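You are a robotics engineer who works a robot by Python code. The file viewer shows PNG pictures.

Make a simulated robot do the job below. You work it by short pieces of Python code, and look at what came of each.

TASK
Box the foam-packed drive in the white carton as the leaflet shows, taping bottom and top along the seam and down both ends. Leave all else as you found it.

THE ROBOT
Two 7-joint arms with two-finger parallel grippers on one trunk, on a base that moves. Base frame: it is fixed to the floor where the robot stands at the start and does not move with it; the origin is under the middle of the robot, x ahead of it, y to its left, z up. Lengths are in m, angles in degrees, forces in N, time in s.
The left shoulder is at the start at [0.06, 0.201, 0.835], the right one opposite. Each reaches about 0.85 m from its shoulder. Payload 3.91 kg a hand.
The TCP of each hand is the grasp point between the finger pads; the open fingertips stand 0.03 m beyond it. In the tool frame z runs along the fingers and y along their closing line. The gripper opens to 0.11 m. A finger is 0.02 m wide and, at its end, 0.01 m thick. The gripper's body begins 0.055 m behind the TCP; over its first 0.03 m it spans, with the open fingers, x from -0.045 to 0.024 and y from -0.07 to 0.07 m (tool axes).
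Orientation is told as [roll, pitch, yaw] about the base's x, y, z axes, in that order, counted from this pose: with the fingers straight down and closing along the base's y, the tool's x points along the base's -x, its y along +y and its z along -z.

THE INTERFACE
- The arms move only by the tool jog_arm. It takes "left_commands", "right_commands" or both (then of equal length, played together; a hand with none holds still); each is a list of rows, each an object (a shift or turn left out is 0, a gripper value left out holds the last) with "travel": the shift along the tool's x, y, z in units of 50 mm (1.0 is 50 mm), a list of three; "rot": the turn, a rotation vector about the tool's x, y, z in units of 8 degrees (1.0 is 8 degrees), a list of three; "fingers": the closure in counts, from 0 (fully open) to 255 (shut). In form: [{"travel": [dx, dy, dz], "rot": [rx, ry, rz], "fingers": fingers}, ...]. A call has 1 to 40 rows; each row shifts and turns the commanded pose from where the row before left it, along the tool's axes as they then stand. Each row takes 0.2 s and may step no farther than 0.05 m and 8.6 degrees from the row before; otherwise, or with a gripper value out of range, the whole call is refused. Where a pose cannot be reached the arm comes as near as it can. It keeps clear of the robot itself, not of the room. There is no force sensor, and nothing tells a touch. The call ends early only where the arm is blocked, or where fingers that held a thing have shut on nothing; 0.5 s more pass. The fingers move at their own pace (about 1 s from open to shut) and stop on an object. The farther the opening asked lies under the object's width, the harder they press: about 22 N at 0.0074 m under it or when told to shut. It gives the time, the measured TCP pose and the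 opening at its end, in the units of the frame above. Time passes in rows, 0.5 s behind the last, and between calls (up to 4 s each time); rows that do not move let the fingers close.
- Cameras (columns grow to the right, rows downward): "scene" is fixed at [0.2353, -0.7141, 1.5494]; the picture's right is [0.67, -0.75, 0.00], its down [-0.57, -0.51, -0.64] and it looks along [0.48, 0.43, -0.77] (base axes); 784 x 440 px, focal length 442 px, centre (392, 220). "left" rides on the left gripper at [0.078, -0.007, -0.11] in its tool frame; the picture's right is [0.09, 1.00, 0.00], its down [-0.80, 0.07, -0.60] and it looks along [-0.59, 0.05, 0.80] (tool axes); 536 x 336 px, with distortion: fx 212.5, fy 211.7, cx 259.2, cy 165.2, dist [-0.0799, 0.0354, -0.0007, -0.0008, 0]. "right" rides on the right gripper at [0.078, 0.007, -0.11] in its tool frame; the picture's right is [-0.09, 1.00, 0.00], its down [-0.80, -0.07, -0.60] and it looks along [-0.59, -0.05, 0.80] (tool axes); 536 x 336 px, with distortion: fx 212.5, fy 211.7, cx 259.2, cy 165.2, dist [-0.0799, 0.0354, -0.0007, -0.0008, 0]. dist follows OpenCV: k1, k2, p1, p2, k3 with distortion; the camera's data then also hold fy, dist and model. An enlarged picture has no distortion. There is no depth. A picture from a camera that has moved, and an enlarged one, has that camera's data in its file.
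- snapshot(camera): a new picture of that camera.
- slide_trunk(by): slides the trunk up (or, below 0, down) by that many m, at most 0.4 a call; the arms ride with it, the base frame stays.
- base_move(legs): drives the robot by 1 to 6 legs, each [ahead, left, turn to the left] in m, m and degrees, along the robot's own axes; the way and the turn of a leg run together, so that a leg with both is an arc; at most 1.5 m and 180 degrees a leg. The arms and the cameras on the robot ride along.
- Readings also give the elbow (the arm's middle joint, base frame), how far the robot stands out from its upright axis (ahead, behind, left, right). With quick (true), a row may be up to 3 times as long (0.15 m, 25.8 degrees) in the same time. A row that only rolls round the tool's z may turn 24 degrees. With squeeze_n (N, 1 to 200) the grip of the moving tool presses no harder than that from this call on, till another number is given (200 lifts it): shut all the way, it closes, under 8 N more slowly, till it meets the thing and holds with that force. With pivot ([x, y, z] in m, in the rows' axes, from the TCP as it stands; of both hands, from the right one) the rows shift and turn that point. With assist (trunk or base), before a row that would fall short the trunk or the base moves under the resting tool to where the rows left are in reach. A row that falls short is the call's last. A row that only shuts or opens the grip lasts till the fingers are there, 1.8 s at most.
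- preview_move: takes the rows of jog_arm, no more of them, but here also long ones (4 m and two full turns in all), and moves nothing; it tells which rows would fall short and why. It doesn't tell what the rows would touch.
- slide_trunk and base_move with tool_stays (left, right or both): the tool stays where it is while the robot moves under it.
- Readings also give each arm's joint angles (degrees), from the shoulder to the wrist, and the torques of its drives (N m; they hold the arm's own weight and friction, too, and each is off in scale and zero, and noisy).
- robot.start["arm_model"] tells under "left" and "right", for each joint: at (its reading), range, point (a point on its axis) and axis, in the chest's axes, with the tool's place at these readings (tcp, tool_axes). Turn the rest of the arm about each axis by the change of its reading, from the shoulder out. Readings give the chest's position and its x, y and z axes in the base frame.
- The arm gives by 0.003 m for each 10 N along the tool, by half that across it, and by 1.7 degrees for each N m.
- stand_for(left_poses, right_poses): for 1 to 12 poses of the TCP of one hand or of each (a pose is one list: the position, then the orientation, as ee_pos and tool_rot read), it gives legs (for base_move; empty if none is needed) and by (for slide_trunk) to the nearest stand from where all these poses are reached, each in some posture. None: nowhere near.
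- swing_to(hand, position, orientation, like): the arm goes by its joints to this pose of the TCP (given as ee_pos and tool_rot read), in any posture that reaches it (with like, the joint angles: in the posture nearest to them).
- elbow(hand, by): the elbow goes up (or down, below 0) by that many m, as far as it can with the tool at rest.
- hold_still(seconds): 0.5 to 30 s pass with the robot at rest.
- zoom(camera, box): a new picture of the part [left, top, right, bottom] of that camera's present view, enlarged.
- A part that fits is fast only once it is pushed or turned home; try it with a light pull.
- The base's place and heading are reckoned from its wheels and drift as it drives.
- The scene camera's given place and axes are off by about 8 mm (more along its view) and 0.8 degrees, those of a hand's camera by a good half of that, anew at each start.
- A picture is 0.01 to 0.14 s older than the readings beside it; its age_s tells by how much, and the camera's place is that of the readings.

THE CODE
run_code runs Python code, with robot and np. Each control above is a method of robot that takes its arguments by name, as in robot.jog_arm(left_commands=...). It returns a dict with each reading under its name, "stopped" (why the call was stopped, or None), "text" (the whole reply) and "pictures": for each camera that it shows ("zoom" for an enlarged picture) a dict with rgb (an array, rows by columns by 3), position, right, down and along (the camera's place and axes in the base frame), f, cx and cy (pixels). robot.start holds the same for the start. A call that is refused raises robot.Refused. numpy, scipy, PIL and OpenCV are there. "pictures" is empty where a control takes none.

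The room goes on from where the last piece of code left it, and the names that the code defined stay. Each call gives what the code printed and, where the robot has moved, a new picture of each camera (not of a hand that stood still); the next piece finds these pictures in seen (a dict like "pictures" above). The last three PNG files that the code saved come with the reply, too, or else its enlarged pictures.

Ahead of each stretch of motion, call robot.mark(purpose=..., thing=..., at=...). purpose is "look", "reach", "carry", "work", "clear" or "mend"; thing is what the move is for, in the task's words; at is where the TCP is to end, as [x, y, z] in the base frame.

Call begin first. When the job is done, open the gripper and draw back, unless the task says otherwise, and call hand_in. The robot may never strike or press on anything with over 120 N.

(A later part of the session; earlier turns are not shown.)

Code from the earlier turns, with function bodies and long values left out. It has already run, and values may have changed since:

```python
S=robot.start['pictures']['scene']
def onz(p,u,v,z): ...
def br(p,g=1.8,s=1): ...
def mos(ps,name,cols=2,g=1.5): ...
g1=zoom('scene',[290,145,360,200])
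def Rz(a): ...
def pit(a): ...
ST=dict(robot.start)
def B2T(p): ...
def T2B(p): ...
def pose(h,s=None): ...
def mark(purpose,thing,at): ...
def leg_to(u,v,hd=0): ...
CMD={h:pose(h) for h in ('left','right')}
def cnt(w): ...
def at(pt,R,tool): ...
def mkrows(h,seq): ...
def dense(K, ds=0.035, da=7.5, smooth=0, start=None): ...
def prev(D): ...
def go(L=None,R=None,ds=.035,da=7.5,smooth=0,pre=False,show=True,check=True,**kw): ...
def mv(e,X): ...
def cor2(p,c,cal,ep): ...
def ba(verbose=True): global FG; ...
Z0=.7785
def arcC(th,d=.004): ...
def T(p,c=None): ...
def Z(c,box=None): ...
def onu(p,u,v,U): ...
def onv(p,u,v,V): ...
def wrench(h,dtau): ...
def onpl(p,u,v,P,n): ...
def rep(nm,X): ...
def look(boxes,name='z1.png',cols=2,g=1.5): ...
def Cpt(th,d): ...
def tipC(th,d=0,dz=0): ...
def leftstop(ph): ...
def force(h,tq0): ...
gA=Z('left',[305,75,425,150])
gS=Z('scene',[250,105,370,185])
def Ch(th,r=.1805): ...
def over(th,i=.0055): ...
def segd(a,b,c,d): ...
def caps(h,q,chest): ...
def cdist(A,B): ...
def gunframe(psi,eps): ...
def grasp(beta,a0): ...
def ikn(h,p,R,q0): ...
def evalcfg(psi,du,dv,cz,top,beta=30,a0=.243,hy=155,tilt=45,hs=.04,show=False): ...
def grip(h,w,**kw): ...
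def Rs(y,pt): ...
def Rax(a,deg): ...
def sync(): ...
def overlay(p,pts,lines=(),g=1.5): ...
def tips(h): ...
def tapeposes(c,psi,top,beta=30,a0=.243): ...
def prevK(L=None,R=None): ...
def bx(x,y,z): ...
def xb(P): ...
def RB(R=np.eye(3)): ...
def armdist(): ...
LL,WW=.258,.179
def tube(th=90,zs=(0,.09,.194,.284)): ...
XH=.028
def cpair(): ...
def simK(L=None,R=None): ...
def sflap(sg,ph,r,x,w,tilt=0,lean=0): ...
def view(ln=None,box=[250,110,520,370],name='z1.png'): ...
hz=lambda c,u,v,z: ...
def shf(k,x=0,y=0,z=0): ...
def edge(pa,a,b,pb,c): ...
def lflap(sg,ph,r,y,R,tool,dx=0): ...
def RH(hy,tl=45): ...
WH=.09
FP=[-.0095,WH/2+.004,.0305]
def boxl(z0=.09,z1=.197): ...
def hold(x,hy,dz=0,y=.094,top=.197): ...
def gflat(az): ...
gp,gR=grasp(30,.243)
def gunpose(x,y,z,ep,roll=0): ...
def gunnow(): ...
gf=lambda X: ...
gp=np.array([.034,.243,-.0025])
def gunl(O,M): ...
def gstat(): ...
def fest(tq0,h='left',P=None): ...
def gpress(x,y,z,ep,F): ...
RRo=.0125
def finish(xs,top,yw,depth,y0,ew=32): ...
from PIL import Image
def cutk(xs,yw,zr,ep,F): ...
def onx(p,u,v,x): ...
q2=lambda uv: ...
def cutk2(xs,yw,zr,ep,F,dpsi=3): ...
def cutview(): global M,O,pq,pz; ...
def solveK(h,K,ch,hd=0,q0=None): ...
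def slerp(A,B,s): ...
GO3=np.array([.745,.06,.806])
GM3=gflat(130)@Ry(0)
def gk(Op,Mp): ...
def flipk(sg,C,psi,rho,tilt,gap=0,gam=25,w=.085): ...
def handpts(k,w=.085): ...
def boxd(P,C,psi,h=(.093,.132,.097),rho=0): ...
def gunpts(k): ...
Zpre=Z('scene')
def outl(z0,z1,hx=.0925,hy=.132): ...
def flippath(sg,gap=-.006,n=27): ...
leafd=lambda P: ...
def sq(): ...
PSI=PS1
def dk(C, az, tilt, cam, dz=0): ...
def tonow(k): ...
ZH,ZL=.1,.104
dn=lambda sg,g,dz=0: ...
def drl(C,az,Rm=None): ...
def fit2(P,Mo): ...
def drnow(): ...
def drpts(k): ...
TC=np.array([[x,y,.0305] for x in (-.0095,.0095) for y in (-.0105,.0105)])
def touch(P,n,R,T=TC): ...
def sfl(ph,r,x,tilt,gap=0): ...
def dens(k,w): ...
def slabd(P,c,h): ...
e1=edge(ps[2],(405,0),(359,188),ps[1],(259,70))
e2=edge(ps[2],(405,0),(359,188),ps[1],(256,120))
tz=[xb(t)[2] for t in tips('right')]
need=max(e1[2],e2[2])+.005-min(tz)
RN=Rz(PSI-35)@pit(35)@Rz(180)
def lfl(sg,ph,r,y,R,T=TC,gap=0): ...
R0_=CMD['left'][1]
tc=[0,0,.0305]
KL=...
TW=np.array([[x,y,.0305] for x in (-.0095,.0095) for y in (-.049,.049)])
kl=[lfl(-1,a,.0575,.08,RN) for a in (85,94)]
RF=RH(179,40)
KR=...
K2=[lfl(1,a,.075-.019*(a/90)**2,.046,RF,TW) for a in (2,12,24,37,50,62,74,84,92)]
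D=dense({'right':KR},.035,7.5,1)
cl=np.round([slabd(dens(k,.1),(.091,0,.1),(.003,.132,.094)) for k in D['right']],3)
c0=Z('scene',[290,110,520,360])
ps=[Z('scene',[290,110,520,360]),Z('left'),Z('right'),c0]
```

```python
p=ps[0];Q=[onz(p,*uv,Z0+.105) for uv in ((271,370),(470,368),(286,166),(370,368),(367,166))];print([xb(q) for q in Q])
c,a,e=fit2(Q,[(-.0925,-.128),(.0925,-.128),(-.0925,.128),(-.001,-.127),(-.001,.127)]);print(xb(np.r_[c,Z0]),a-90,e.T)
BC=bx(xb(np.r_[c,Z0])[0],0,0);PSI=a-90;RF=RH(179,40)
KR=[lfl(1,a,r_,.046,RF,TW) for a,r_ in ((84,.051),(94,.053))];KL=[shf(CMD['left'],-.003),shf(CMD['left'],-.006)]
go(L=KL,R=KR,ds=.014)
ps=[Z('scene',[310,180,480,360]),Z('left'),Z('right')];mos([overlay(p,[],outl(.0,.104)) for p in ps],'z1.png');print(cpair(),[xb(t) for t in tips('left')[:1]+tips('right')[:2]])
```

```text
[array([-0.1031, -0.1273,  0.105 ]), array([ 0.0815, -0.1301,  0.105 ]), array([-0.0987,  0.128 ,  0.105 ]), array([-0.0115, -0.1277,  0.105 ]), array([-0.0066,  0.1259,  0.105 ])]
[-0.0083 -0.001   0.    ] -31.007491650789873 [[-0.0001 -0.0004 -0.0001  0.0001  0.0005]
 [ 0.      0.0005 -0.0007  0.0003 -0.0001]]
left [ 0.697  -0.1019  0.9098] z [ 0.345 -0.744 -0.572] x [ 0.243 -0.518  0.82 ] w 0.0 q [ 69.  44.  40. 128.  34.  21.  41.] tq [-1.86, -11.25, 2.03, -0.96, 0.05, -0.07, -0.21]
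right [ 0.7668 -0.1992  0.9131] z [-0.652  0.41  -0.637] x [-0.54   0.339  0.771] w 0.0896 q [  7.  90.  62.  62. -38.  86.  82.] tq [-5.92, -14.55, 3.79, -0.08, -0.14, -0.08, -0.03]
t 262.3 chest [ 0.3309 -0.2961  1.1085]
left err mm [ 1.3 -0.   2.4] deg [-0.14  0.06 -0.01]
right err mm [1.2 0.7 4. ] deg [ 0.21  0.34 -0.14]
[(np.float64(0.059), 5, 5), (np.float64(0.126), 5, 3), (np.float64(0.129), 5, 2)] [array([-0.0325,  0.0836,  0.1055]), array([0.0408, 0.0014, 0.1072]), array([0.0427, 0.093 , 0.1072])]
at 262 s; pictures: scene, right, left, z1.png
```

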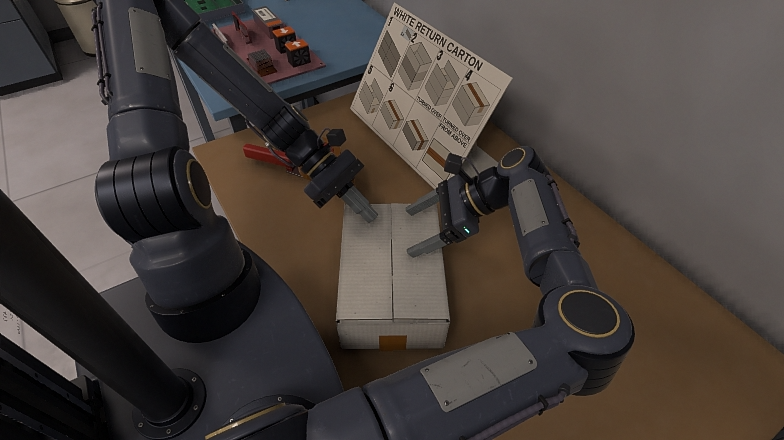

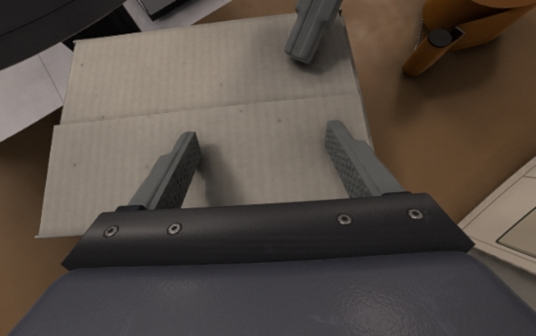

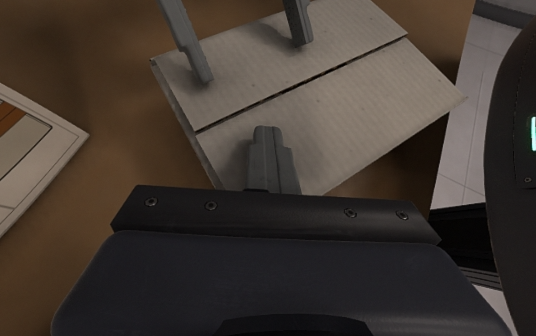

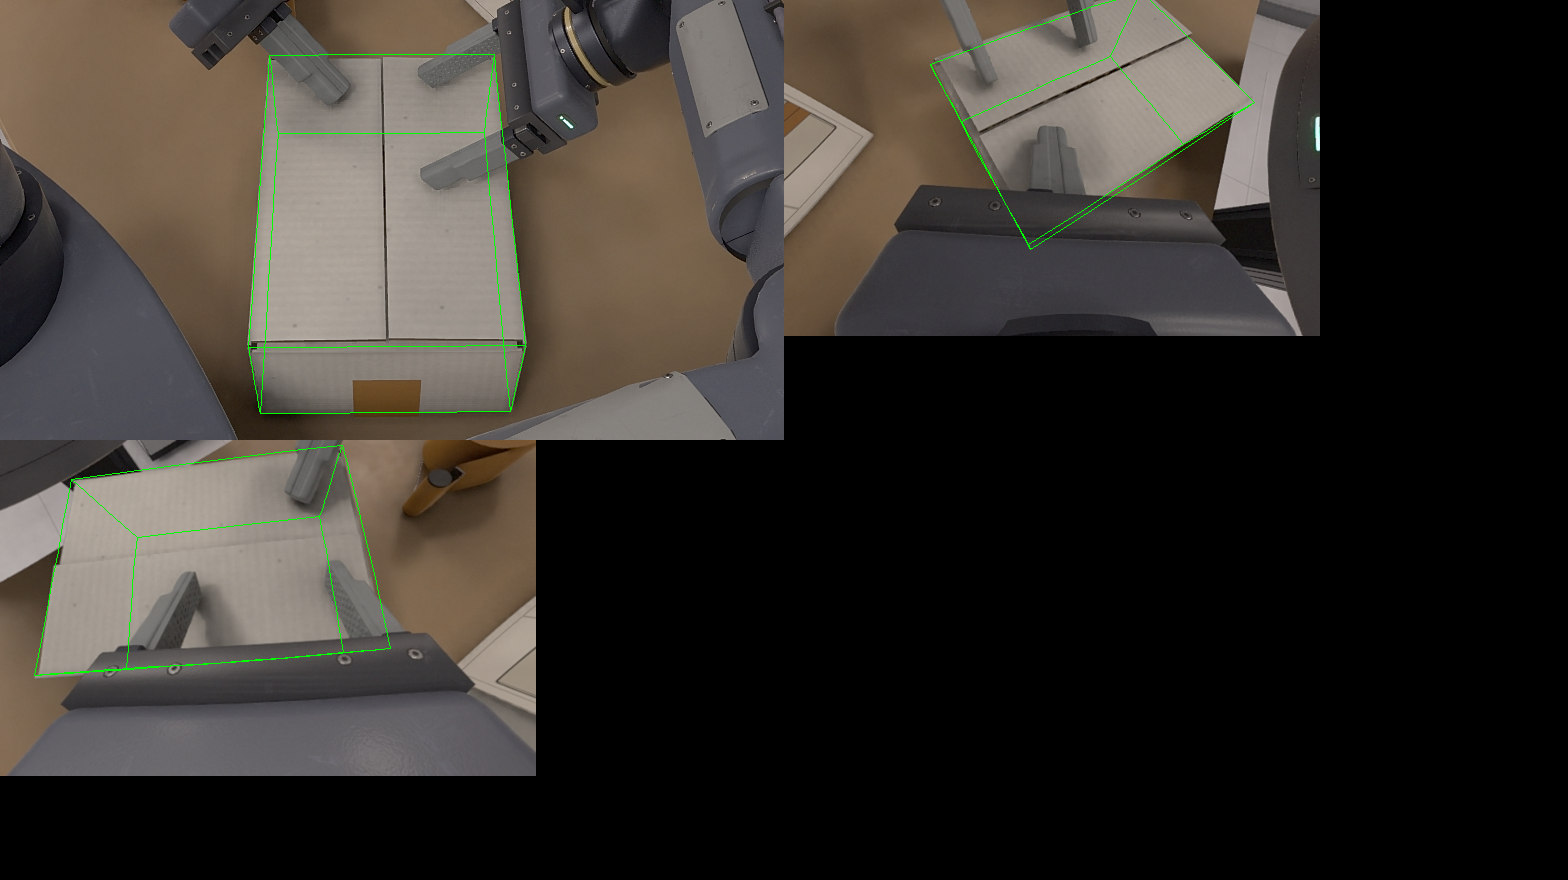

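```python
TOP=.104
def hold(x,hy,dz=0,y=.094,top=None): return at(bx(x,y,(top or TOP)+dz),RH(hy,40),FP)
KR=[hold(.036,170,.001),hold(.033,161,.001),hold(.03,152,.001),hold(.03,152,-.003)]
simK(R=KR);mark('work','long flaps of the white carton',KR[-1][0]);go(R=KR,da=5)
ps=[Z('scene',[310,180,480,360]),Z('left'),Z('right'),Z('scene',[225,110,385,220])];mos([overlay(p,[],outl(.0,.104)+gunl(GO3,GM3)) for p in ps],'z1.png');print(cpair(),[xb(t) for t in tips('left')[:1]+tips('right')[:2]])
```

```text
dist [0.051 0.041 0.031 0.032] {'left': array([ 69.,  44.,  40., 128.,  34.,  21.,  41.]), 'right': array([ 18.,  84.,  59.,  89., -42.,  52., 107.])}
left [ 0.6967 -0.1021  0.9098] z [ 0.345 -0.744 -0.572] x [ 0.243 -0.518  0.82 ] w 0.0 q [ 70.  43.  41. 128.  32.  21.  44.] tq [-1.88, -10.53, 2.47, -1.24, 0.07, 0.06, -0.2]
right [ 0.7326 -0.1831  0.9117] z [-0.392  0.663 -0.637] x [-0.332  0.544  0.771] w 0.0897 q [ 17.  83.  59.  89. -40.  52. 107.] tq [-5.23, -11.92, 2.6, -0.3, -0.67, 0.16, 0.0]
t 264.0 chest [ 0.3309 -0.2957  1.1051]
right err mm [0.3 0.2 5.3] deg [ 0.54 -0.12 -0.1 ]
[(np.float64(0.028), 5, 5), (np.float64(0.104), 5, 2), (np.float64(0.104), 5, 3)] [array([-0.0327,  0.0833,  0.1055]), array([-0.0152,  0.0113,  0.1055]), array([0.028 , 0.0922, 0.1061])]
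at 264 s; pictures: scene, right, z1.png
```

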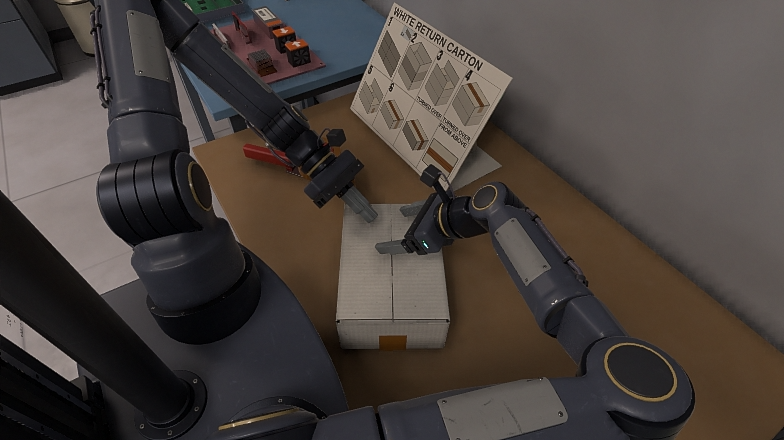

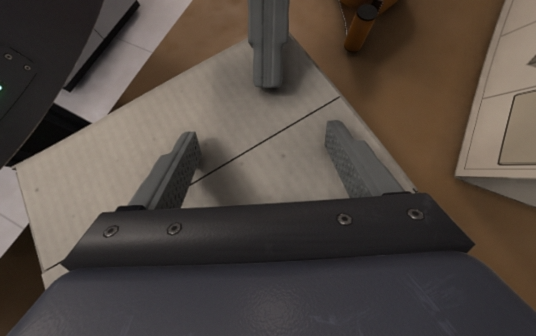

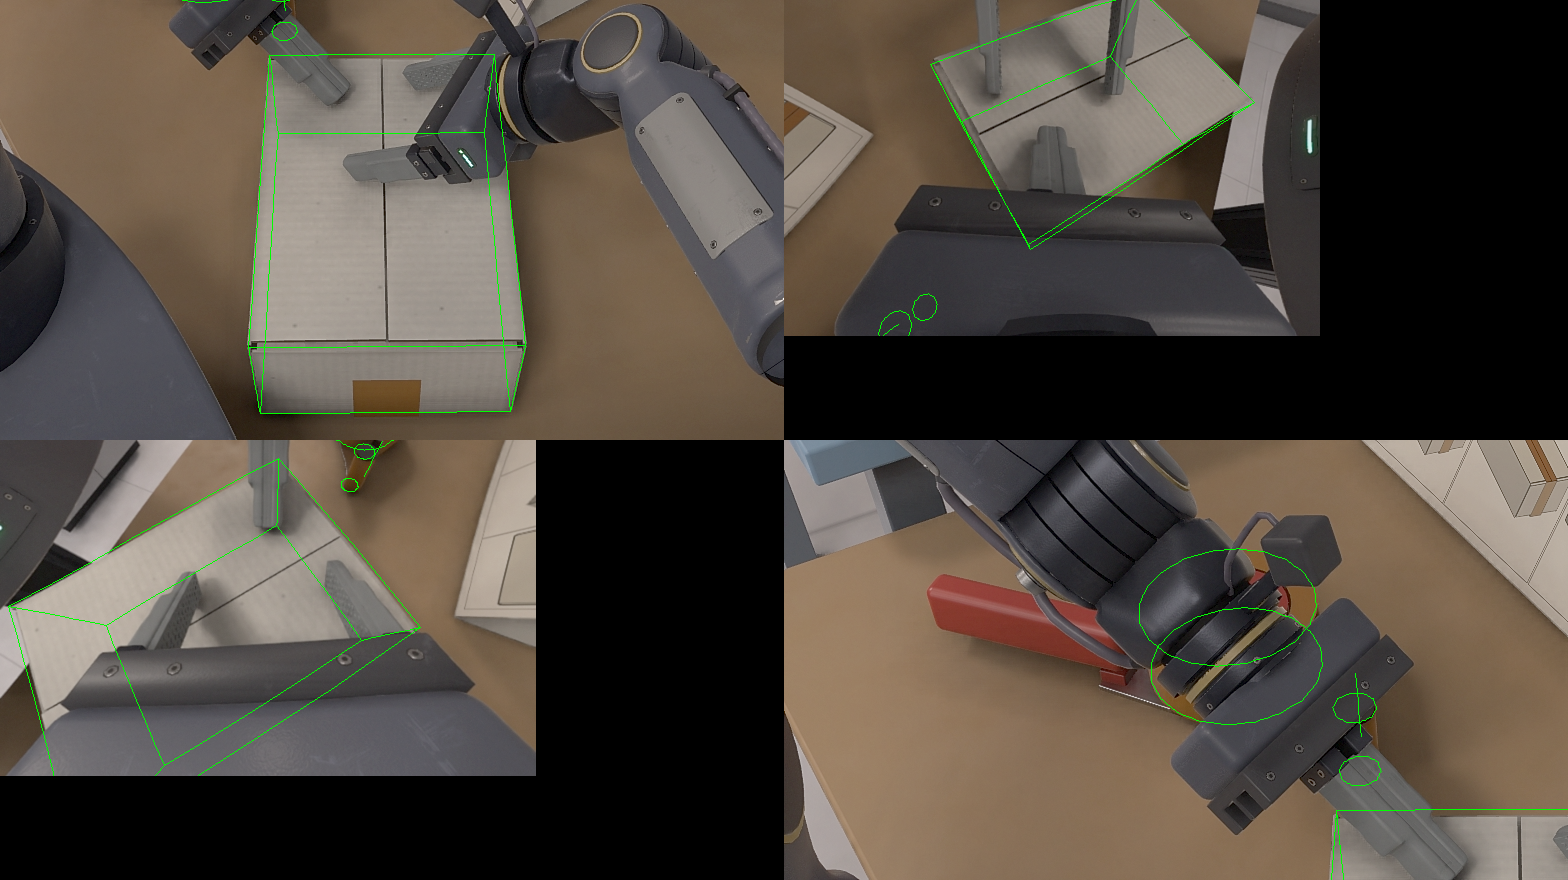

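```python
V1=onz(Zpre,238.5,86,.83);print('vial',V1,onv(Zpre,235,70,V1[1]),'tray corner',onz(Zpre,225,96,.83),'blue corner',onz(Zpre,214,112,.822),onz(Zpre,360,72,.822),'heatsink',onz(Zpre,262,77,.83),onz(Zpre,277,72,.83))
Image.fromarray(S['rgb'][40:240,190:420]).resize((1150,1000),Image.LANCZOS).save('z2.png')
GO0=np.array([.691,.090,.806]);hub=np.array([.733,.2035]);AZ0=np.degrees(np.arctan2(*(hub-GO0[:2])[::-1]))+np.degrees(np.arctan2(.0593,.106));print(AZ0,np.linalg.norm(hub-GO0[:2]))
def gunl2(O,M):
    ln=gunl(O,M);W=lambda b,a,c:O+M@[b,a,c]
    for c in (-.016,.016):
        q=[(.018,.165),(.04,.164),(.047,.292),(.025,.293)];ln+=[(W(*q[i],c),W(*q[(i+1)%4],c)) for i in range(4)]
    return ln
mos([overlay(gS,[],gunl2(GO0,gflat(AZ0))),overlay(g1,[],gunl2(GO0,gflat(AZ0))),overlay(ps[3],[],gunl2(GO3,GM3)),overlay(gA,[],gunl2(GO0,gflat(AZ0)))],'z1.png')
gp30,gR30=gp.copy(),gR.copy()
for be,a0 in ((30,.243),(36,.238),(42,.232)):
    gR=grasp(be,a0)[1];gp=np.array([.034,a0,.002+(be-30)*.0003]);kg=gk(GO3,GM3)
    K=[(kg[0]+[0,0,.07],kg[1]),kg,(kg[0]+[0,0,.08],kg[1]),gunpose(-.08,.02,.16,78),gunpose(-.06,-.1,.15,84),gunpose(-.01,-.165,.135,85),gunpose(0,-.156,.045,85),gunpose(0,-.125,.045,85),gunpose(0,-.12,.115,90),gunpose(0,0,.12,78),gunpose(0,.147,.05,32)]
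    print(be,prevK(L=K)[:260]);print([o[0] for o in solveK('left',K,B2T(ST['chest position']),-.65)][5:8])
    P=handpts(gk(GO0,gflat(AZ0)),.055);print(P[:,2].min(),P[24:][np.argsort(P[24:,2])[:1]],P[25::2][np.argsort(P[25::2,2])[:1]])
gp,gR=gp30.copy(),gR30.copy()
```

```text
vial [0.6523 0.5464 0.83  ] [0.6552 0.5464 0.8788] tray corner [0.6045 0.5186 0.83  ] blue corner [0.5579 0.4747 0.822 ] [0.9869 0.4463 0.822 ] heatsink [0.7255 0.556  0.83  ] [0.7726 0.5587 0.83  ]
98.91743751243374 0.12102169227043556
30 every row is in reach
[[53, -69, 70, 120, 61, 72, -32], [57, -67, 87, 131, 73, 55, -41], [61, -61, 86, 133, 71, 51, -47]]
0.7833397459621557 [[0.6633 0.4859 0.844 ]] [[0.6512 0.5629 0.889 ]]
36 every row is in reach
[[49, -71, 69, 125, 66, 67, -33], [54, -67, 88, 135, 81, 48, -45], [58, -61, 87, 137, 80, 45, -53]]
0.7829007019828914 [[0.6648 0.4764 0.8616]] [[0.6535 0.5483 0.9145]]
42 every row is in reach
[[45, -71, 70, 130, 70, 59, -35], [51, -67, 91, 140, 92, 41, -52], [56, -61, 89, 142, 93, 39, -63]]
0.7827563723417427 [[0.6667 0.4643 0.8785]] [[0.6563 0.5304 0.9387]]
at 264 s; pictures: scene, z2.png, z1.png
```

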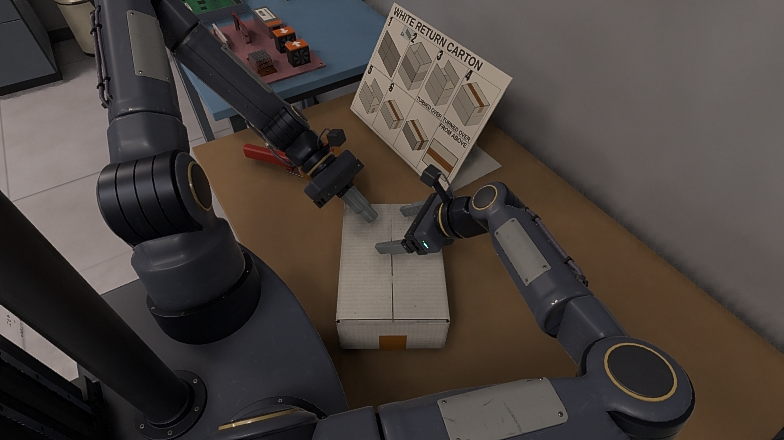

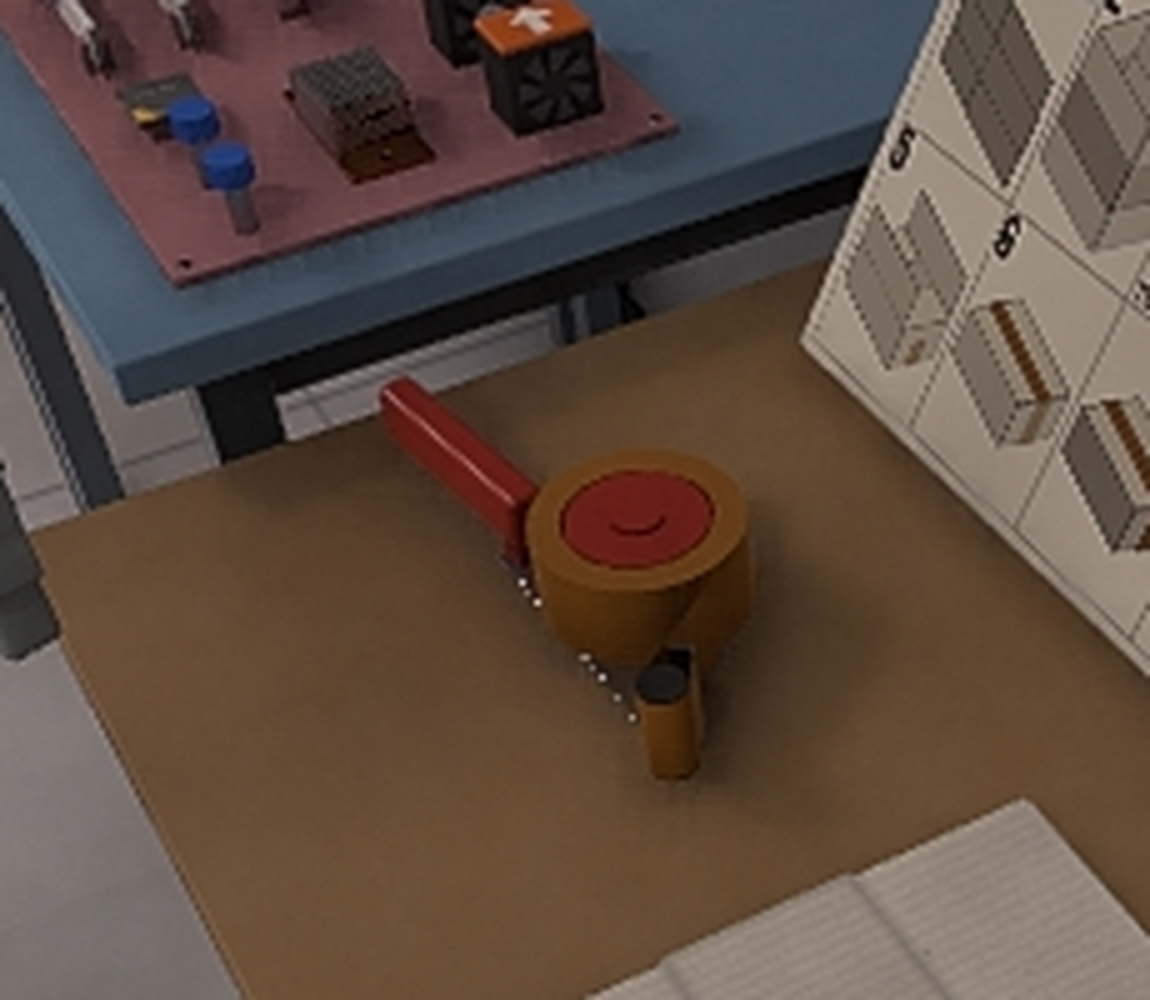

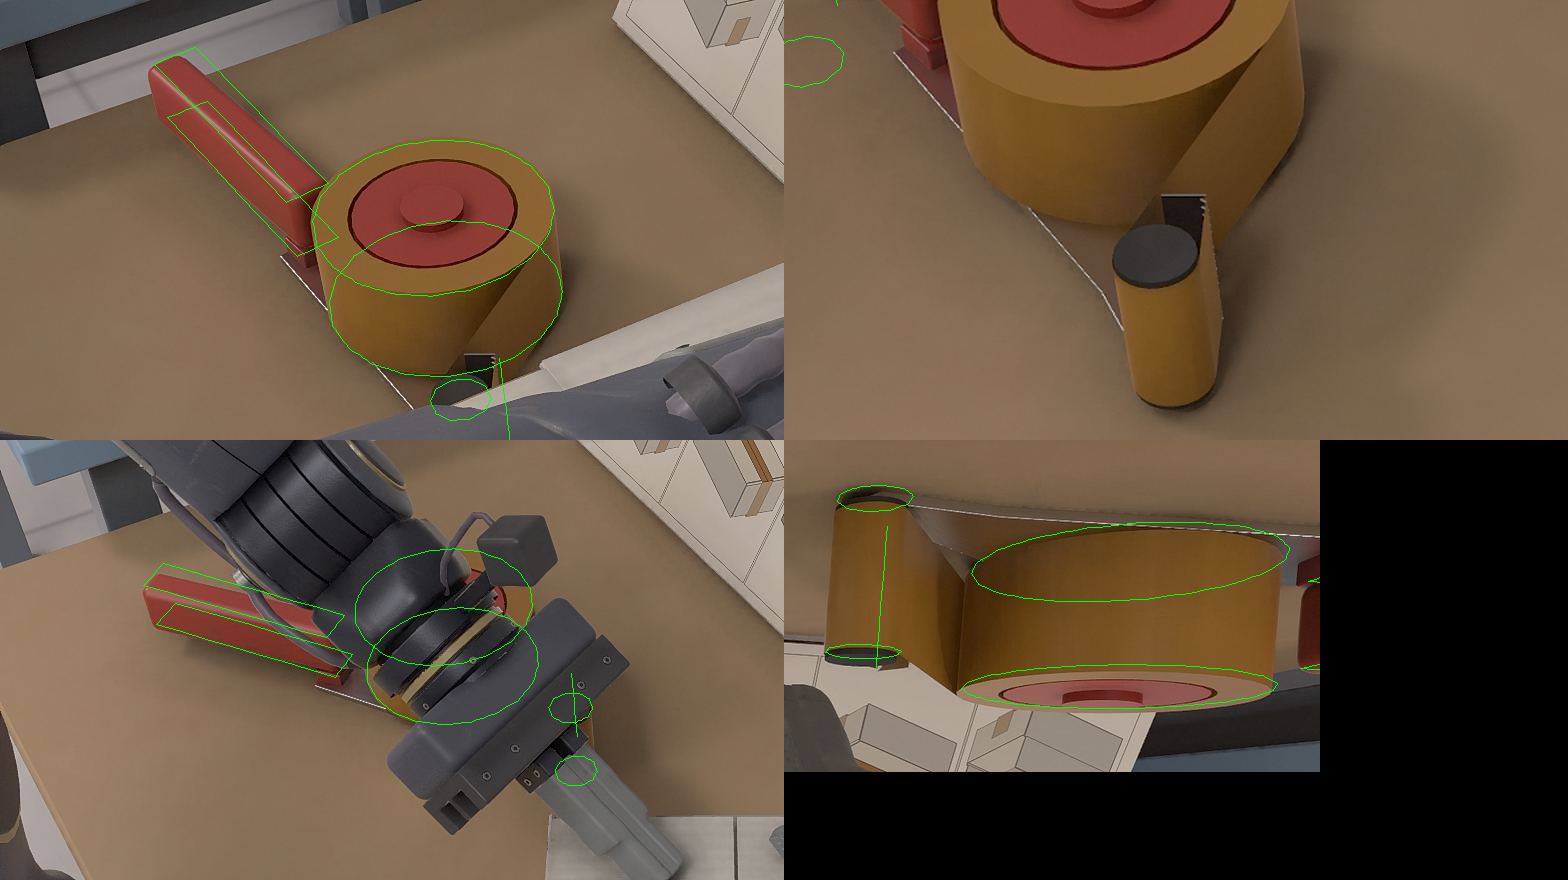

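```python
gR=grasp(36,.238)[1];gp=np.array([.028,.238,.003]);kg=gk(GO3,GM3);k=CMD['left']
K=[(k[0]+[-.008,.018,.022],k[1],.055),(kg[0]+[.02,-.1,.1],slerp(k[1],kg[1],.75)),(kg[0]+[-.004,.005,.052],kg[1])]
mark('reach','tape gun',kg[0]);go(L=K,ds=[.016,.042,.035],smooth=1)
def gunl2(O,M):
    ln=gunl(O,M);W=lambda b,a,c:O+M@[b,a,c]
    for c in (-.016,.017):
        q=[(.017,.165),(.039,.165),(.039,.293),(.017,.293)];ln+=[(W(*q[i],c),W(*q[(i+1)%4],c)) for i in range(4)]
    return ln
ps=[Z('scene',[215,80,395,220]),Z('left',[140,0,400,200]),Z('right'),Z('scene',[310,180,480,360])];mos([overlay(p,tips('left'),gunl2(GO3,GM3)) for p in ps],'z1.png')
```

```text
left [0.6079 0.2651 0.8613] z [ 0.514 -0.623 -0.589] x [ 0.38  -0.45   0.808] w 0.0549 q [92. 50. 24. 75. 20. 73. 42.] tq [-0.68, -17.74, 2.67, -4.07, 0.69, 0.64, -0.27]
right [ 0.7323 -0.1831  0.9116] z [-0.391  0.663 -0.639] x [-0.329  0.547  0.769] w 0.0896 q [ 17.  83.  59.  89. -40.  52. 107.] tq [-4.97, -11.88, 3.29, -0.6, -0.4, 0.24, -0.06]
t 266.9 chest [ 0.3295 -0.2954  1.1046]
left err mm [-1.6 -0.2  0.3] deg [-0.11  0.29 -0.25]
at 267 s; pictures: scene, left, z1.png
```

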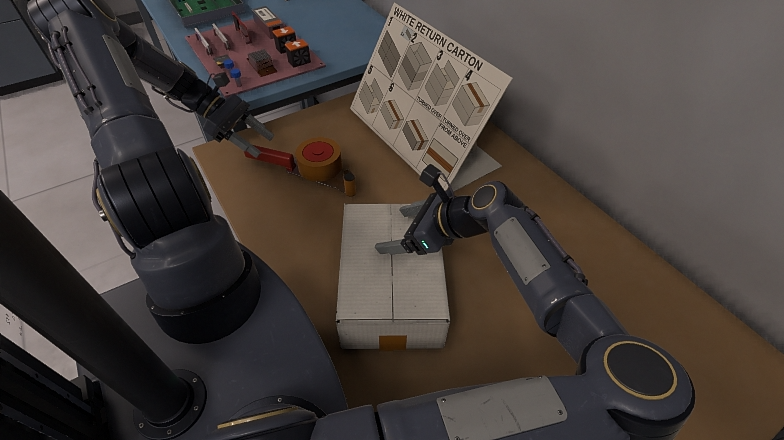

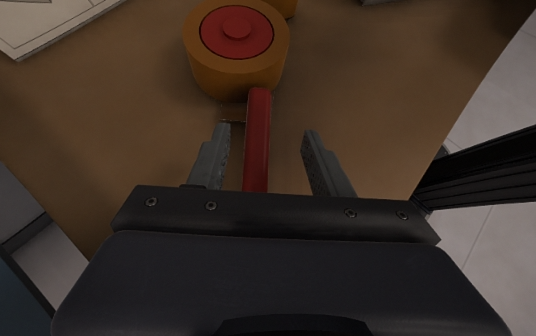

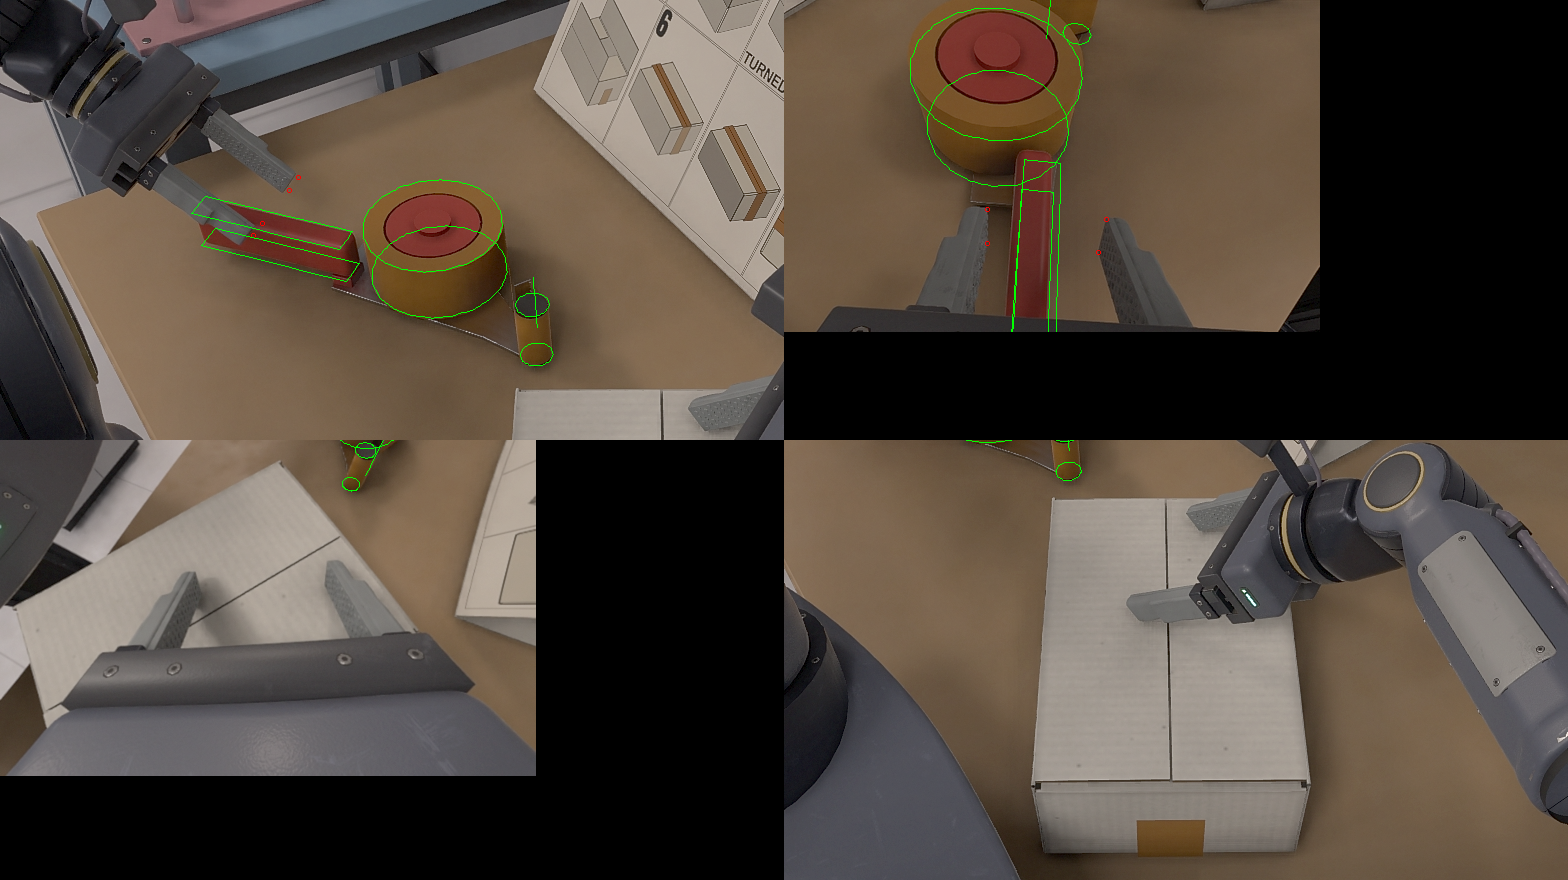

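```python
kg=gk(GO3+GM3@[.003,-.005,0],GM3)
go(L=[kg+(.045,)],ds=.018,show=False);grip('left',0);assert .019<ST['left_gripper_width']<.025;PICK2=pose('left');cP=Z('left',[140,0,400,200])
gp=np.array([.031,.238,.0])
K=[(kg[0]+[0,-.005,.05],kg[1]),None,gunpose(-.09,.02,.16,78),gunpose(-.06,-.1,.15,84),gunpose(-.01,-.168,.135,85)]
Rm=slerp(kg[1],K[2][1],.5);K[1]=(np.array([.69,.02,.925])+Rm@gR.T@gp,Rm)
D=go(L=K,smooth=1,pre=True,ds=.04,da=8.3)['left'];simK(K);Cb=bx(0,0,.053)
cl=np.round([boxd(gunpts(k),Cb,PSI,(.093,.132,.054)) for k in D],3);print(cl);assert cl.min()>.012
mark('carry','tape gun',gunpose(0,-.1445,.045,85)[0]);go(L=K,smooth=1,ds=.04,da=8.3)
O,M=gunnow();ps=[Z('scene',[280,130,500,400]),Z('left',[140,0,400,200]),Z('right'),cP];mos([overlay(p,[],gunl2(O,M)+outl(0,.104)) for p in ps[:3]]+[br(cP)],'z1.png');gstat();print(cpair())
```

```text
left err mm [-2.3  2.   0.8] deg [0.04 0.42 0.35]
left width 0.0219
29 rows / 1 : every row is in reach
dist [0.273 0.273 0.273 0.273 0.273 0.273 0.273 0.273 0.273 0.273 0.273 0.253 0.216 0.184 0.158 0.14  0.134 0.13  0.139 0.148 0.139 0.106] {'left': array([ 56., -84.,  62., 124.,  75.,  81., -40.]), 'right': array([ 17.,  83.,  59.,  89., -40.,  52., 107.])}
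[0.11  0.103 0.089 0.074 0.063 0.057 0.054 0.053 0.053 0.056 0.062 0.062 0.045 0.025 0.019 0.019 0.017 0.016 0.016 0.022 0.03  0.037 0.038 0.035 0.033 0.03
 0.026 0.023 0.033]
left [ 0.5928 -0.3579  1.1532] z [ 0.467 -0.372 -0.802] x [-0.719  0.369 -0.589] w 0.0219 q [ 44. -51.  79. 125.  50.  47. -21.] tq [0.61, 7.71, -4.61, -8.91, 0.52, -1.13, -0.1]
right [ 0.7326 -0.1848  0.9117] z [-0.391  0.664 -0.637] x [-0.329  0.546  0.771] w 0.0896 q [ 17.  83.  59.  89. -40.  52. 107.] tq [-5.09, -12.16, 3.44, -0.47, -0.39, 0.17, -0.04]
t 276.4 chest [ 0.33   -0.297   1.1057]
left err mm [ 1.9 -1.9 -0.1] deg [-0.57  0.   -0.13]
roller [-0.0061 -0.1707  0.1348] w 0.0219 tqL [0.61, 7.71, -4.61, -8.91, 0.52, -1.13, -0.1] tqR [-5.09, -12.16, 3.44, -0.47, -0.39, 0.17, -0.04]
[(np.float64(0.109), 3, 0), (np.float64(0.119), 5, 0), (np.float64(0.125), 5, 1)]
at 276 s; pictures: scene, left, z1.png
```

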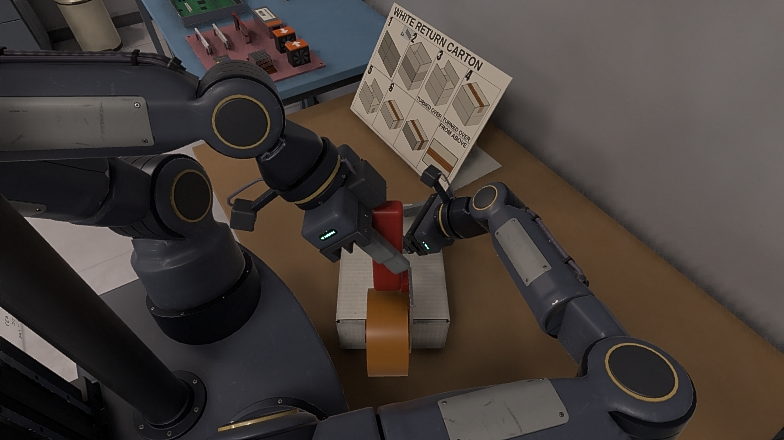

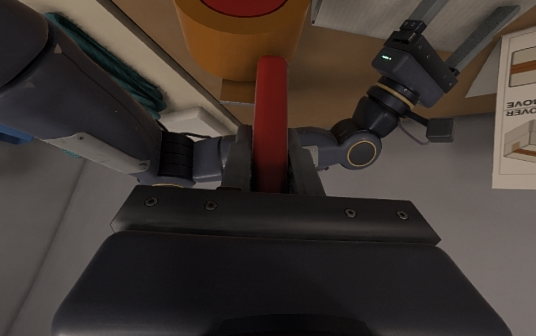

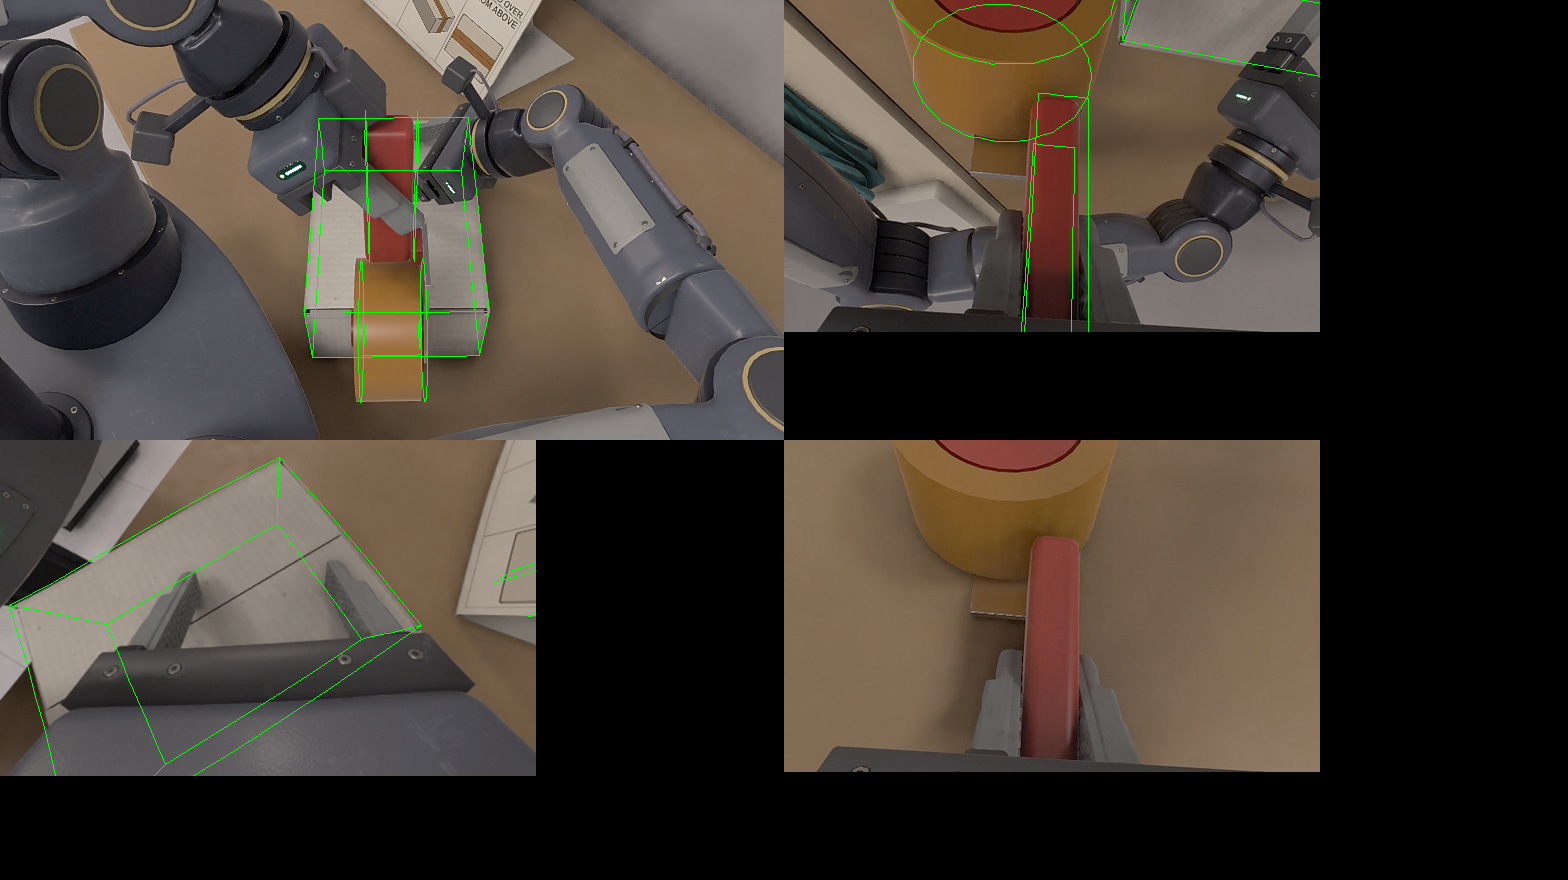

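```python
XS=.002;TP=.1045;YN=-.132
K=[gunpose(XS,-.166,.08,85),gunpose(XS,-.155,.046,85)]
go(L=K,R=[hold(.03,152,-.005),None],ds=[.03,.018],show=False);TQ0=np.array(ST['left_joint torques']);gstat()
O,M=gunnow();c0=overlay(Z('scene',[320,290,470,420]),[],gunl(O,M)+outl(0,.104))
mos([c0,Z('left')],'z1.png')
```

```text
left err mm [ 1.2 -1.6 -0.6] deg [-0.    0.05  0.32]
right err mm [-0.3 -1.3  6.8] deg [ 0.63  0.3  -0.22]
roller [ 0.0036 -0.1559  0.0454] w 0.0219 tqL [-0.25, 6.94, -3.58, -8.24, 0.34, -0.84, -0.1] tqR [-4.7, -11.77, 1.93, -0.39, -0.99, 0.26, -0.13]
at 278 s; pictures: scene, left, z1.png
```

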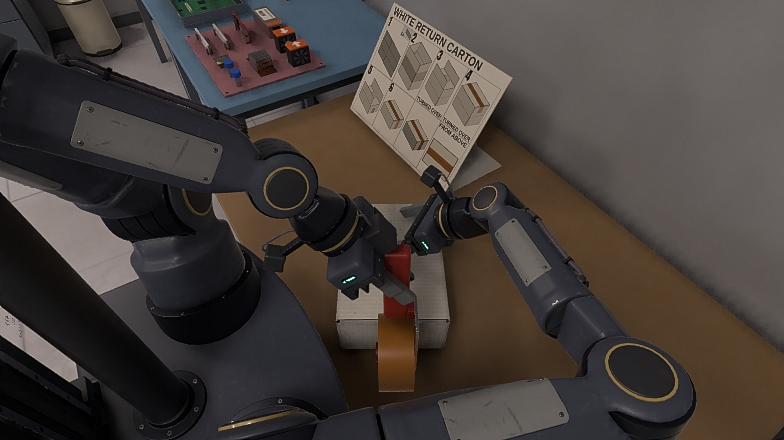

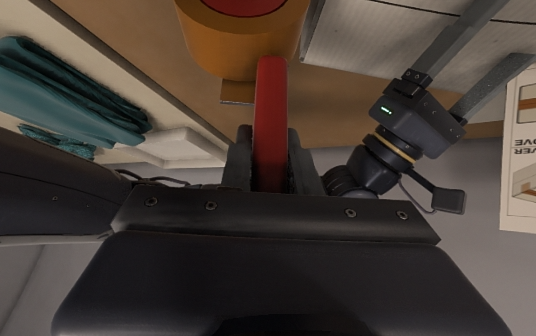

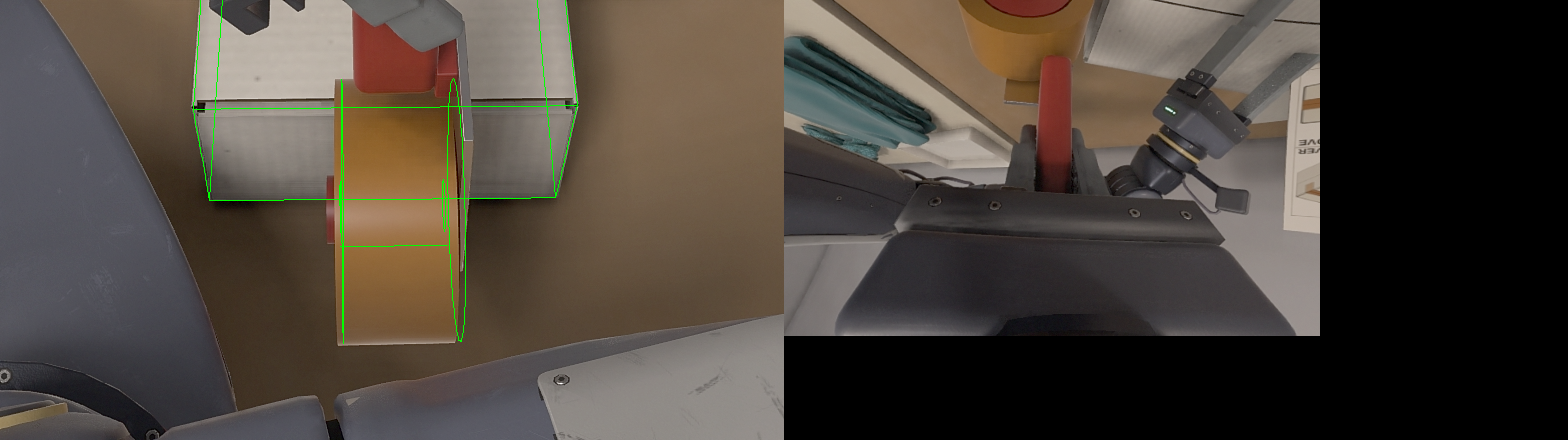

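```python
def gpress(x,y,z,ep,F,sk=8):
    e=np.radians(ep+sk);a=np.array([np.cos(e),np.sin(e)]);b=np.array([-a[1],a[0]]);F=np.array(F,float)
    d=.00033*a*(a@F)+.0027*b*(b@F);return gunpose(x,y-d[0],z-d[1],ep)
XS=.003
mark('work','top tape',gpress(XS,.1445,.05,32,(7.5,1))[0])
go(L=[gunpose(XS,-.143,.046,85),gpress(XS,YN-RRo,.046,85,(-5.2,0))],ds=.008,show=False);gstat();F=fest(TQ0);print(F)
K=[gpress(XS,YN-RRo,z,ep,(-5.2,-1)) for z,ep in ((.07,86),(TP-.008,88))]
for eta in (155,130,108):
    n=np.array([np.cos(np.radians(eta)),np.sin(np.radians(eta))]);c=np.array([YN+.006,TP-.006])+(RRo+.006)*n
    K.append(gpress(XS,c[0],c[1],89,(5.2+2*n[1])*n+[-.5*n[1],n[0]]))
K+=[gpress(XS,y,TP+RRo,90,(-1,9)) for y in (-.118,-.10)]
print(np.round([xb(k[0]-k[1]@gR.T@gp) for k in K],4))
assert F[1]<-3
go(L=K,ds=.011,show=False);gstat();print(fest(TQ0),cpair())
O,M=gunnow();mos([overlay(Z('scene',[320,260,470,390]),[],outl(0,.104)),Z('left'),Z('right')],'z1.png')
```

```text
left err mm [-0.5 -2.8  1.9] deg [-2.4   1.24 -0.11]
roller [ 0.0047 -0.1444  0.0483] w 0.0227 tqL [0.84, 3.48, -4.03, -6.74, -0.89, -2.13, -0.86] tqR [-4.62, -11.69, 2.17, -0.69, -1.0, 0.28, -0.14]
[-1.6619 -4.8487  5.7237]
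[[ 0.003  -0.1304  0.0712]
 [ 0.003  -0.1303  0.0981]
 [ 0.003  -0.1281  0.1073]
 [ 0.003  -0.1266  0.1124]
 [ 0.003  -0.1264  0.1145]
 [ 0.003  -0.1183  0.1139]
 [ 0.003  -0.1003  0.1139]]
left err mm [-0.  -4.   2.3] deg [-2.74  1.23  0.07]
roller [ 0.0065 -0.1162  0.1149] w 0.0258 tqL [1.87, 4.38, -3.46, -5.7, -1.86, -1.26, -0.99] tqR [-4.99, -11.51, 2.32, -0.64, -0.9, 0.31, -0.14]
[ 0.3926 -6.3732  5.2054] [(np.float64(0.103), 5, 1), (np.float64(0.128), 5, 2), (np.float64(0.131), 3, 0)]
at 282 s; pictures: scene, left, z1.png
```

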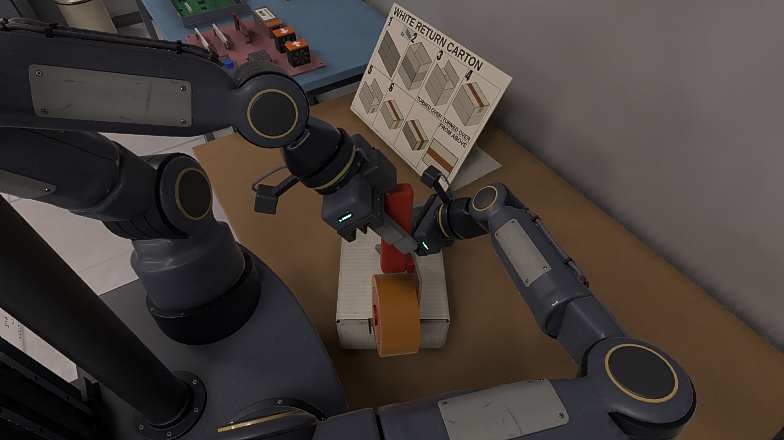

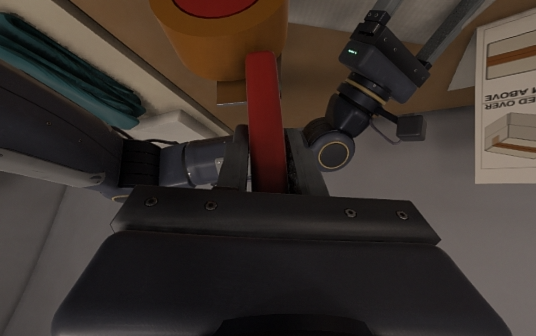

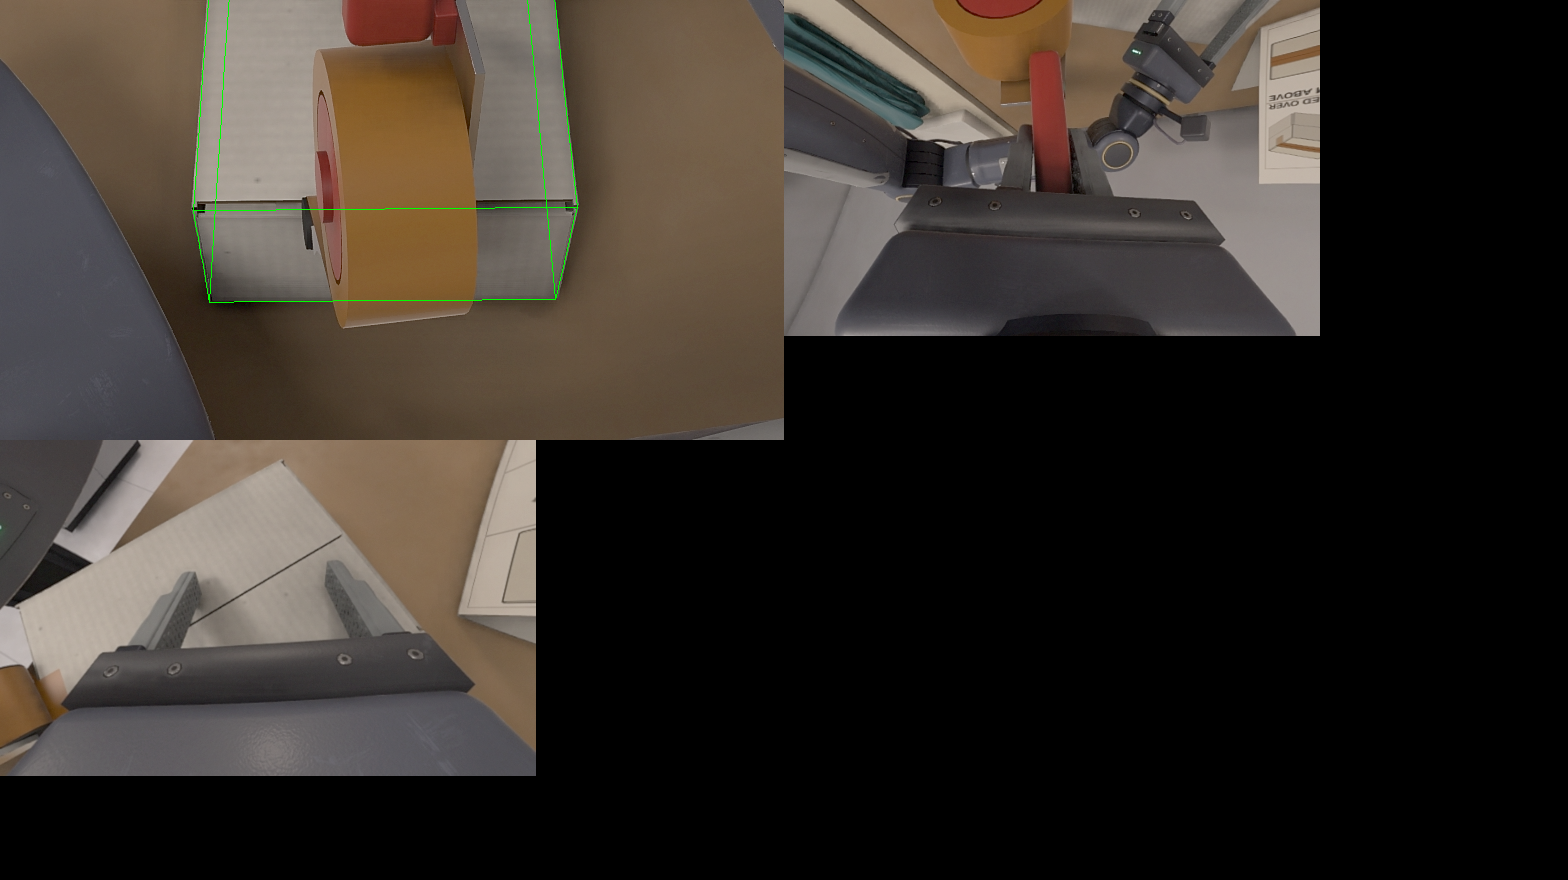

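```python
pp=[Z('right',[0,190,120,325]),Z('scene',[365,300,425,345]),Z('left',[140,0,400,200]),Z('scene',[320,170,470,370])]
mos([br(pp[0],2).resize((784,486),Image.LANCZOS),br(pp[1],2),overlay(pp[2],[],gunl2(O,M)),overlay(pp[3],[],gunl2(O,M))],'z1.png')
mos([overlay(pp[0],[],outl(0,.104)+[(bx(0,-.132,.1045),bx(0,0,.1045))]+gunl(O,M),2).resize((1072,664),Image.LANCZOS)],'z2.png',1)
```

```text
at 282 s; pictures: z1.png, z2.png
```

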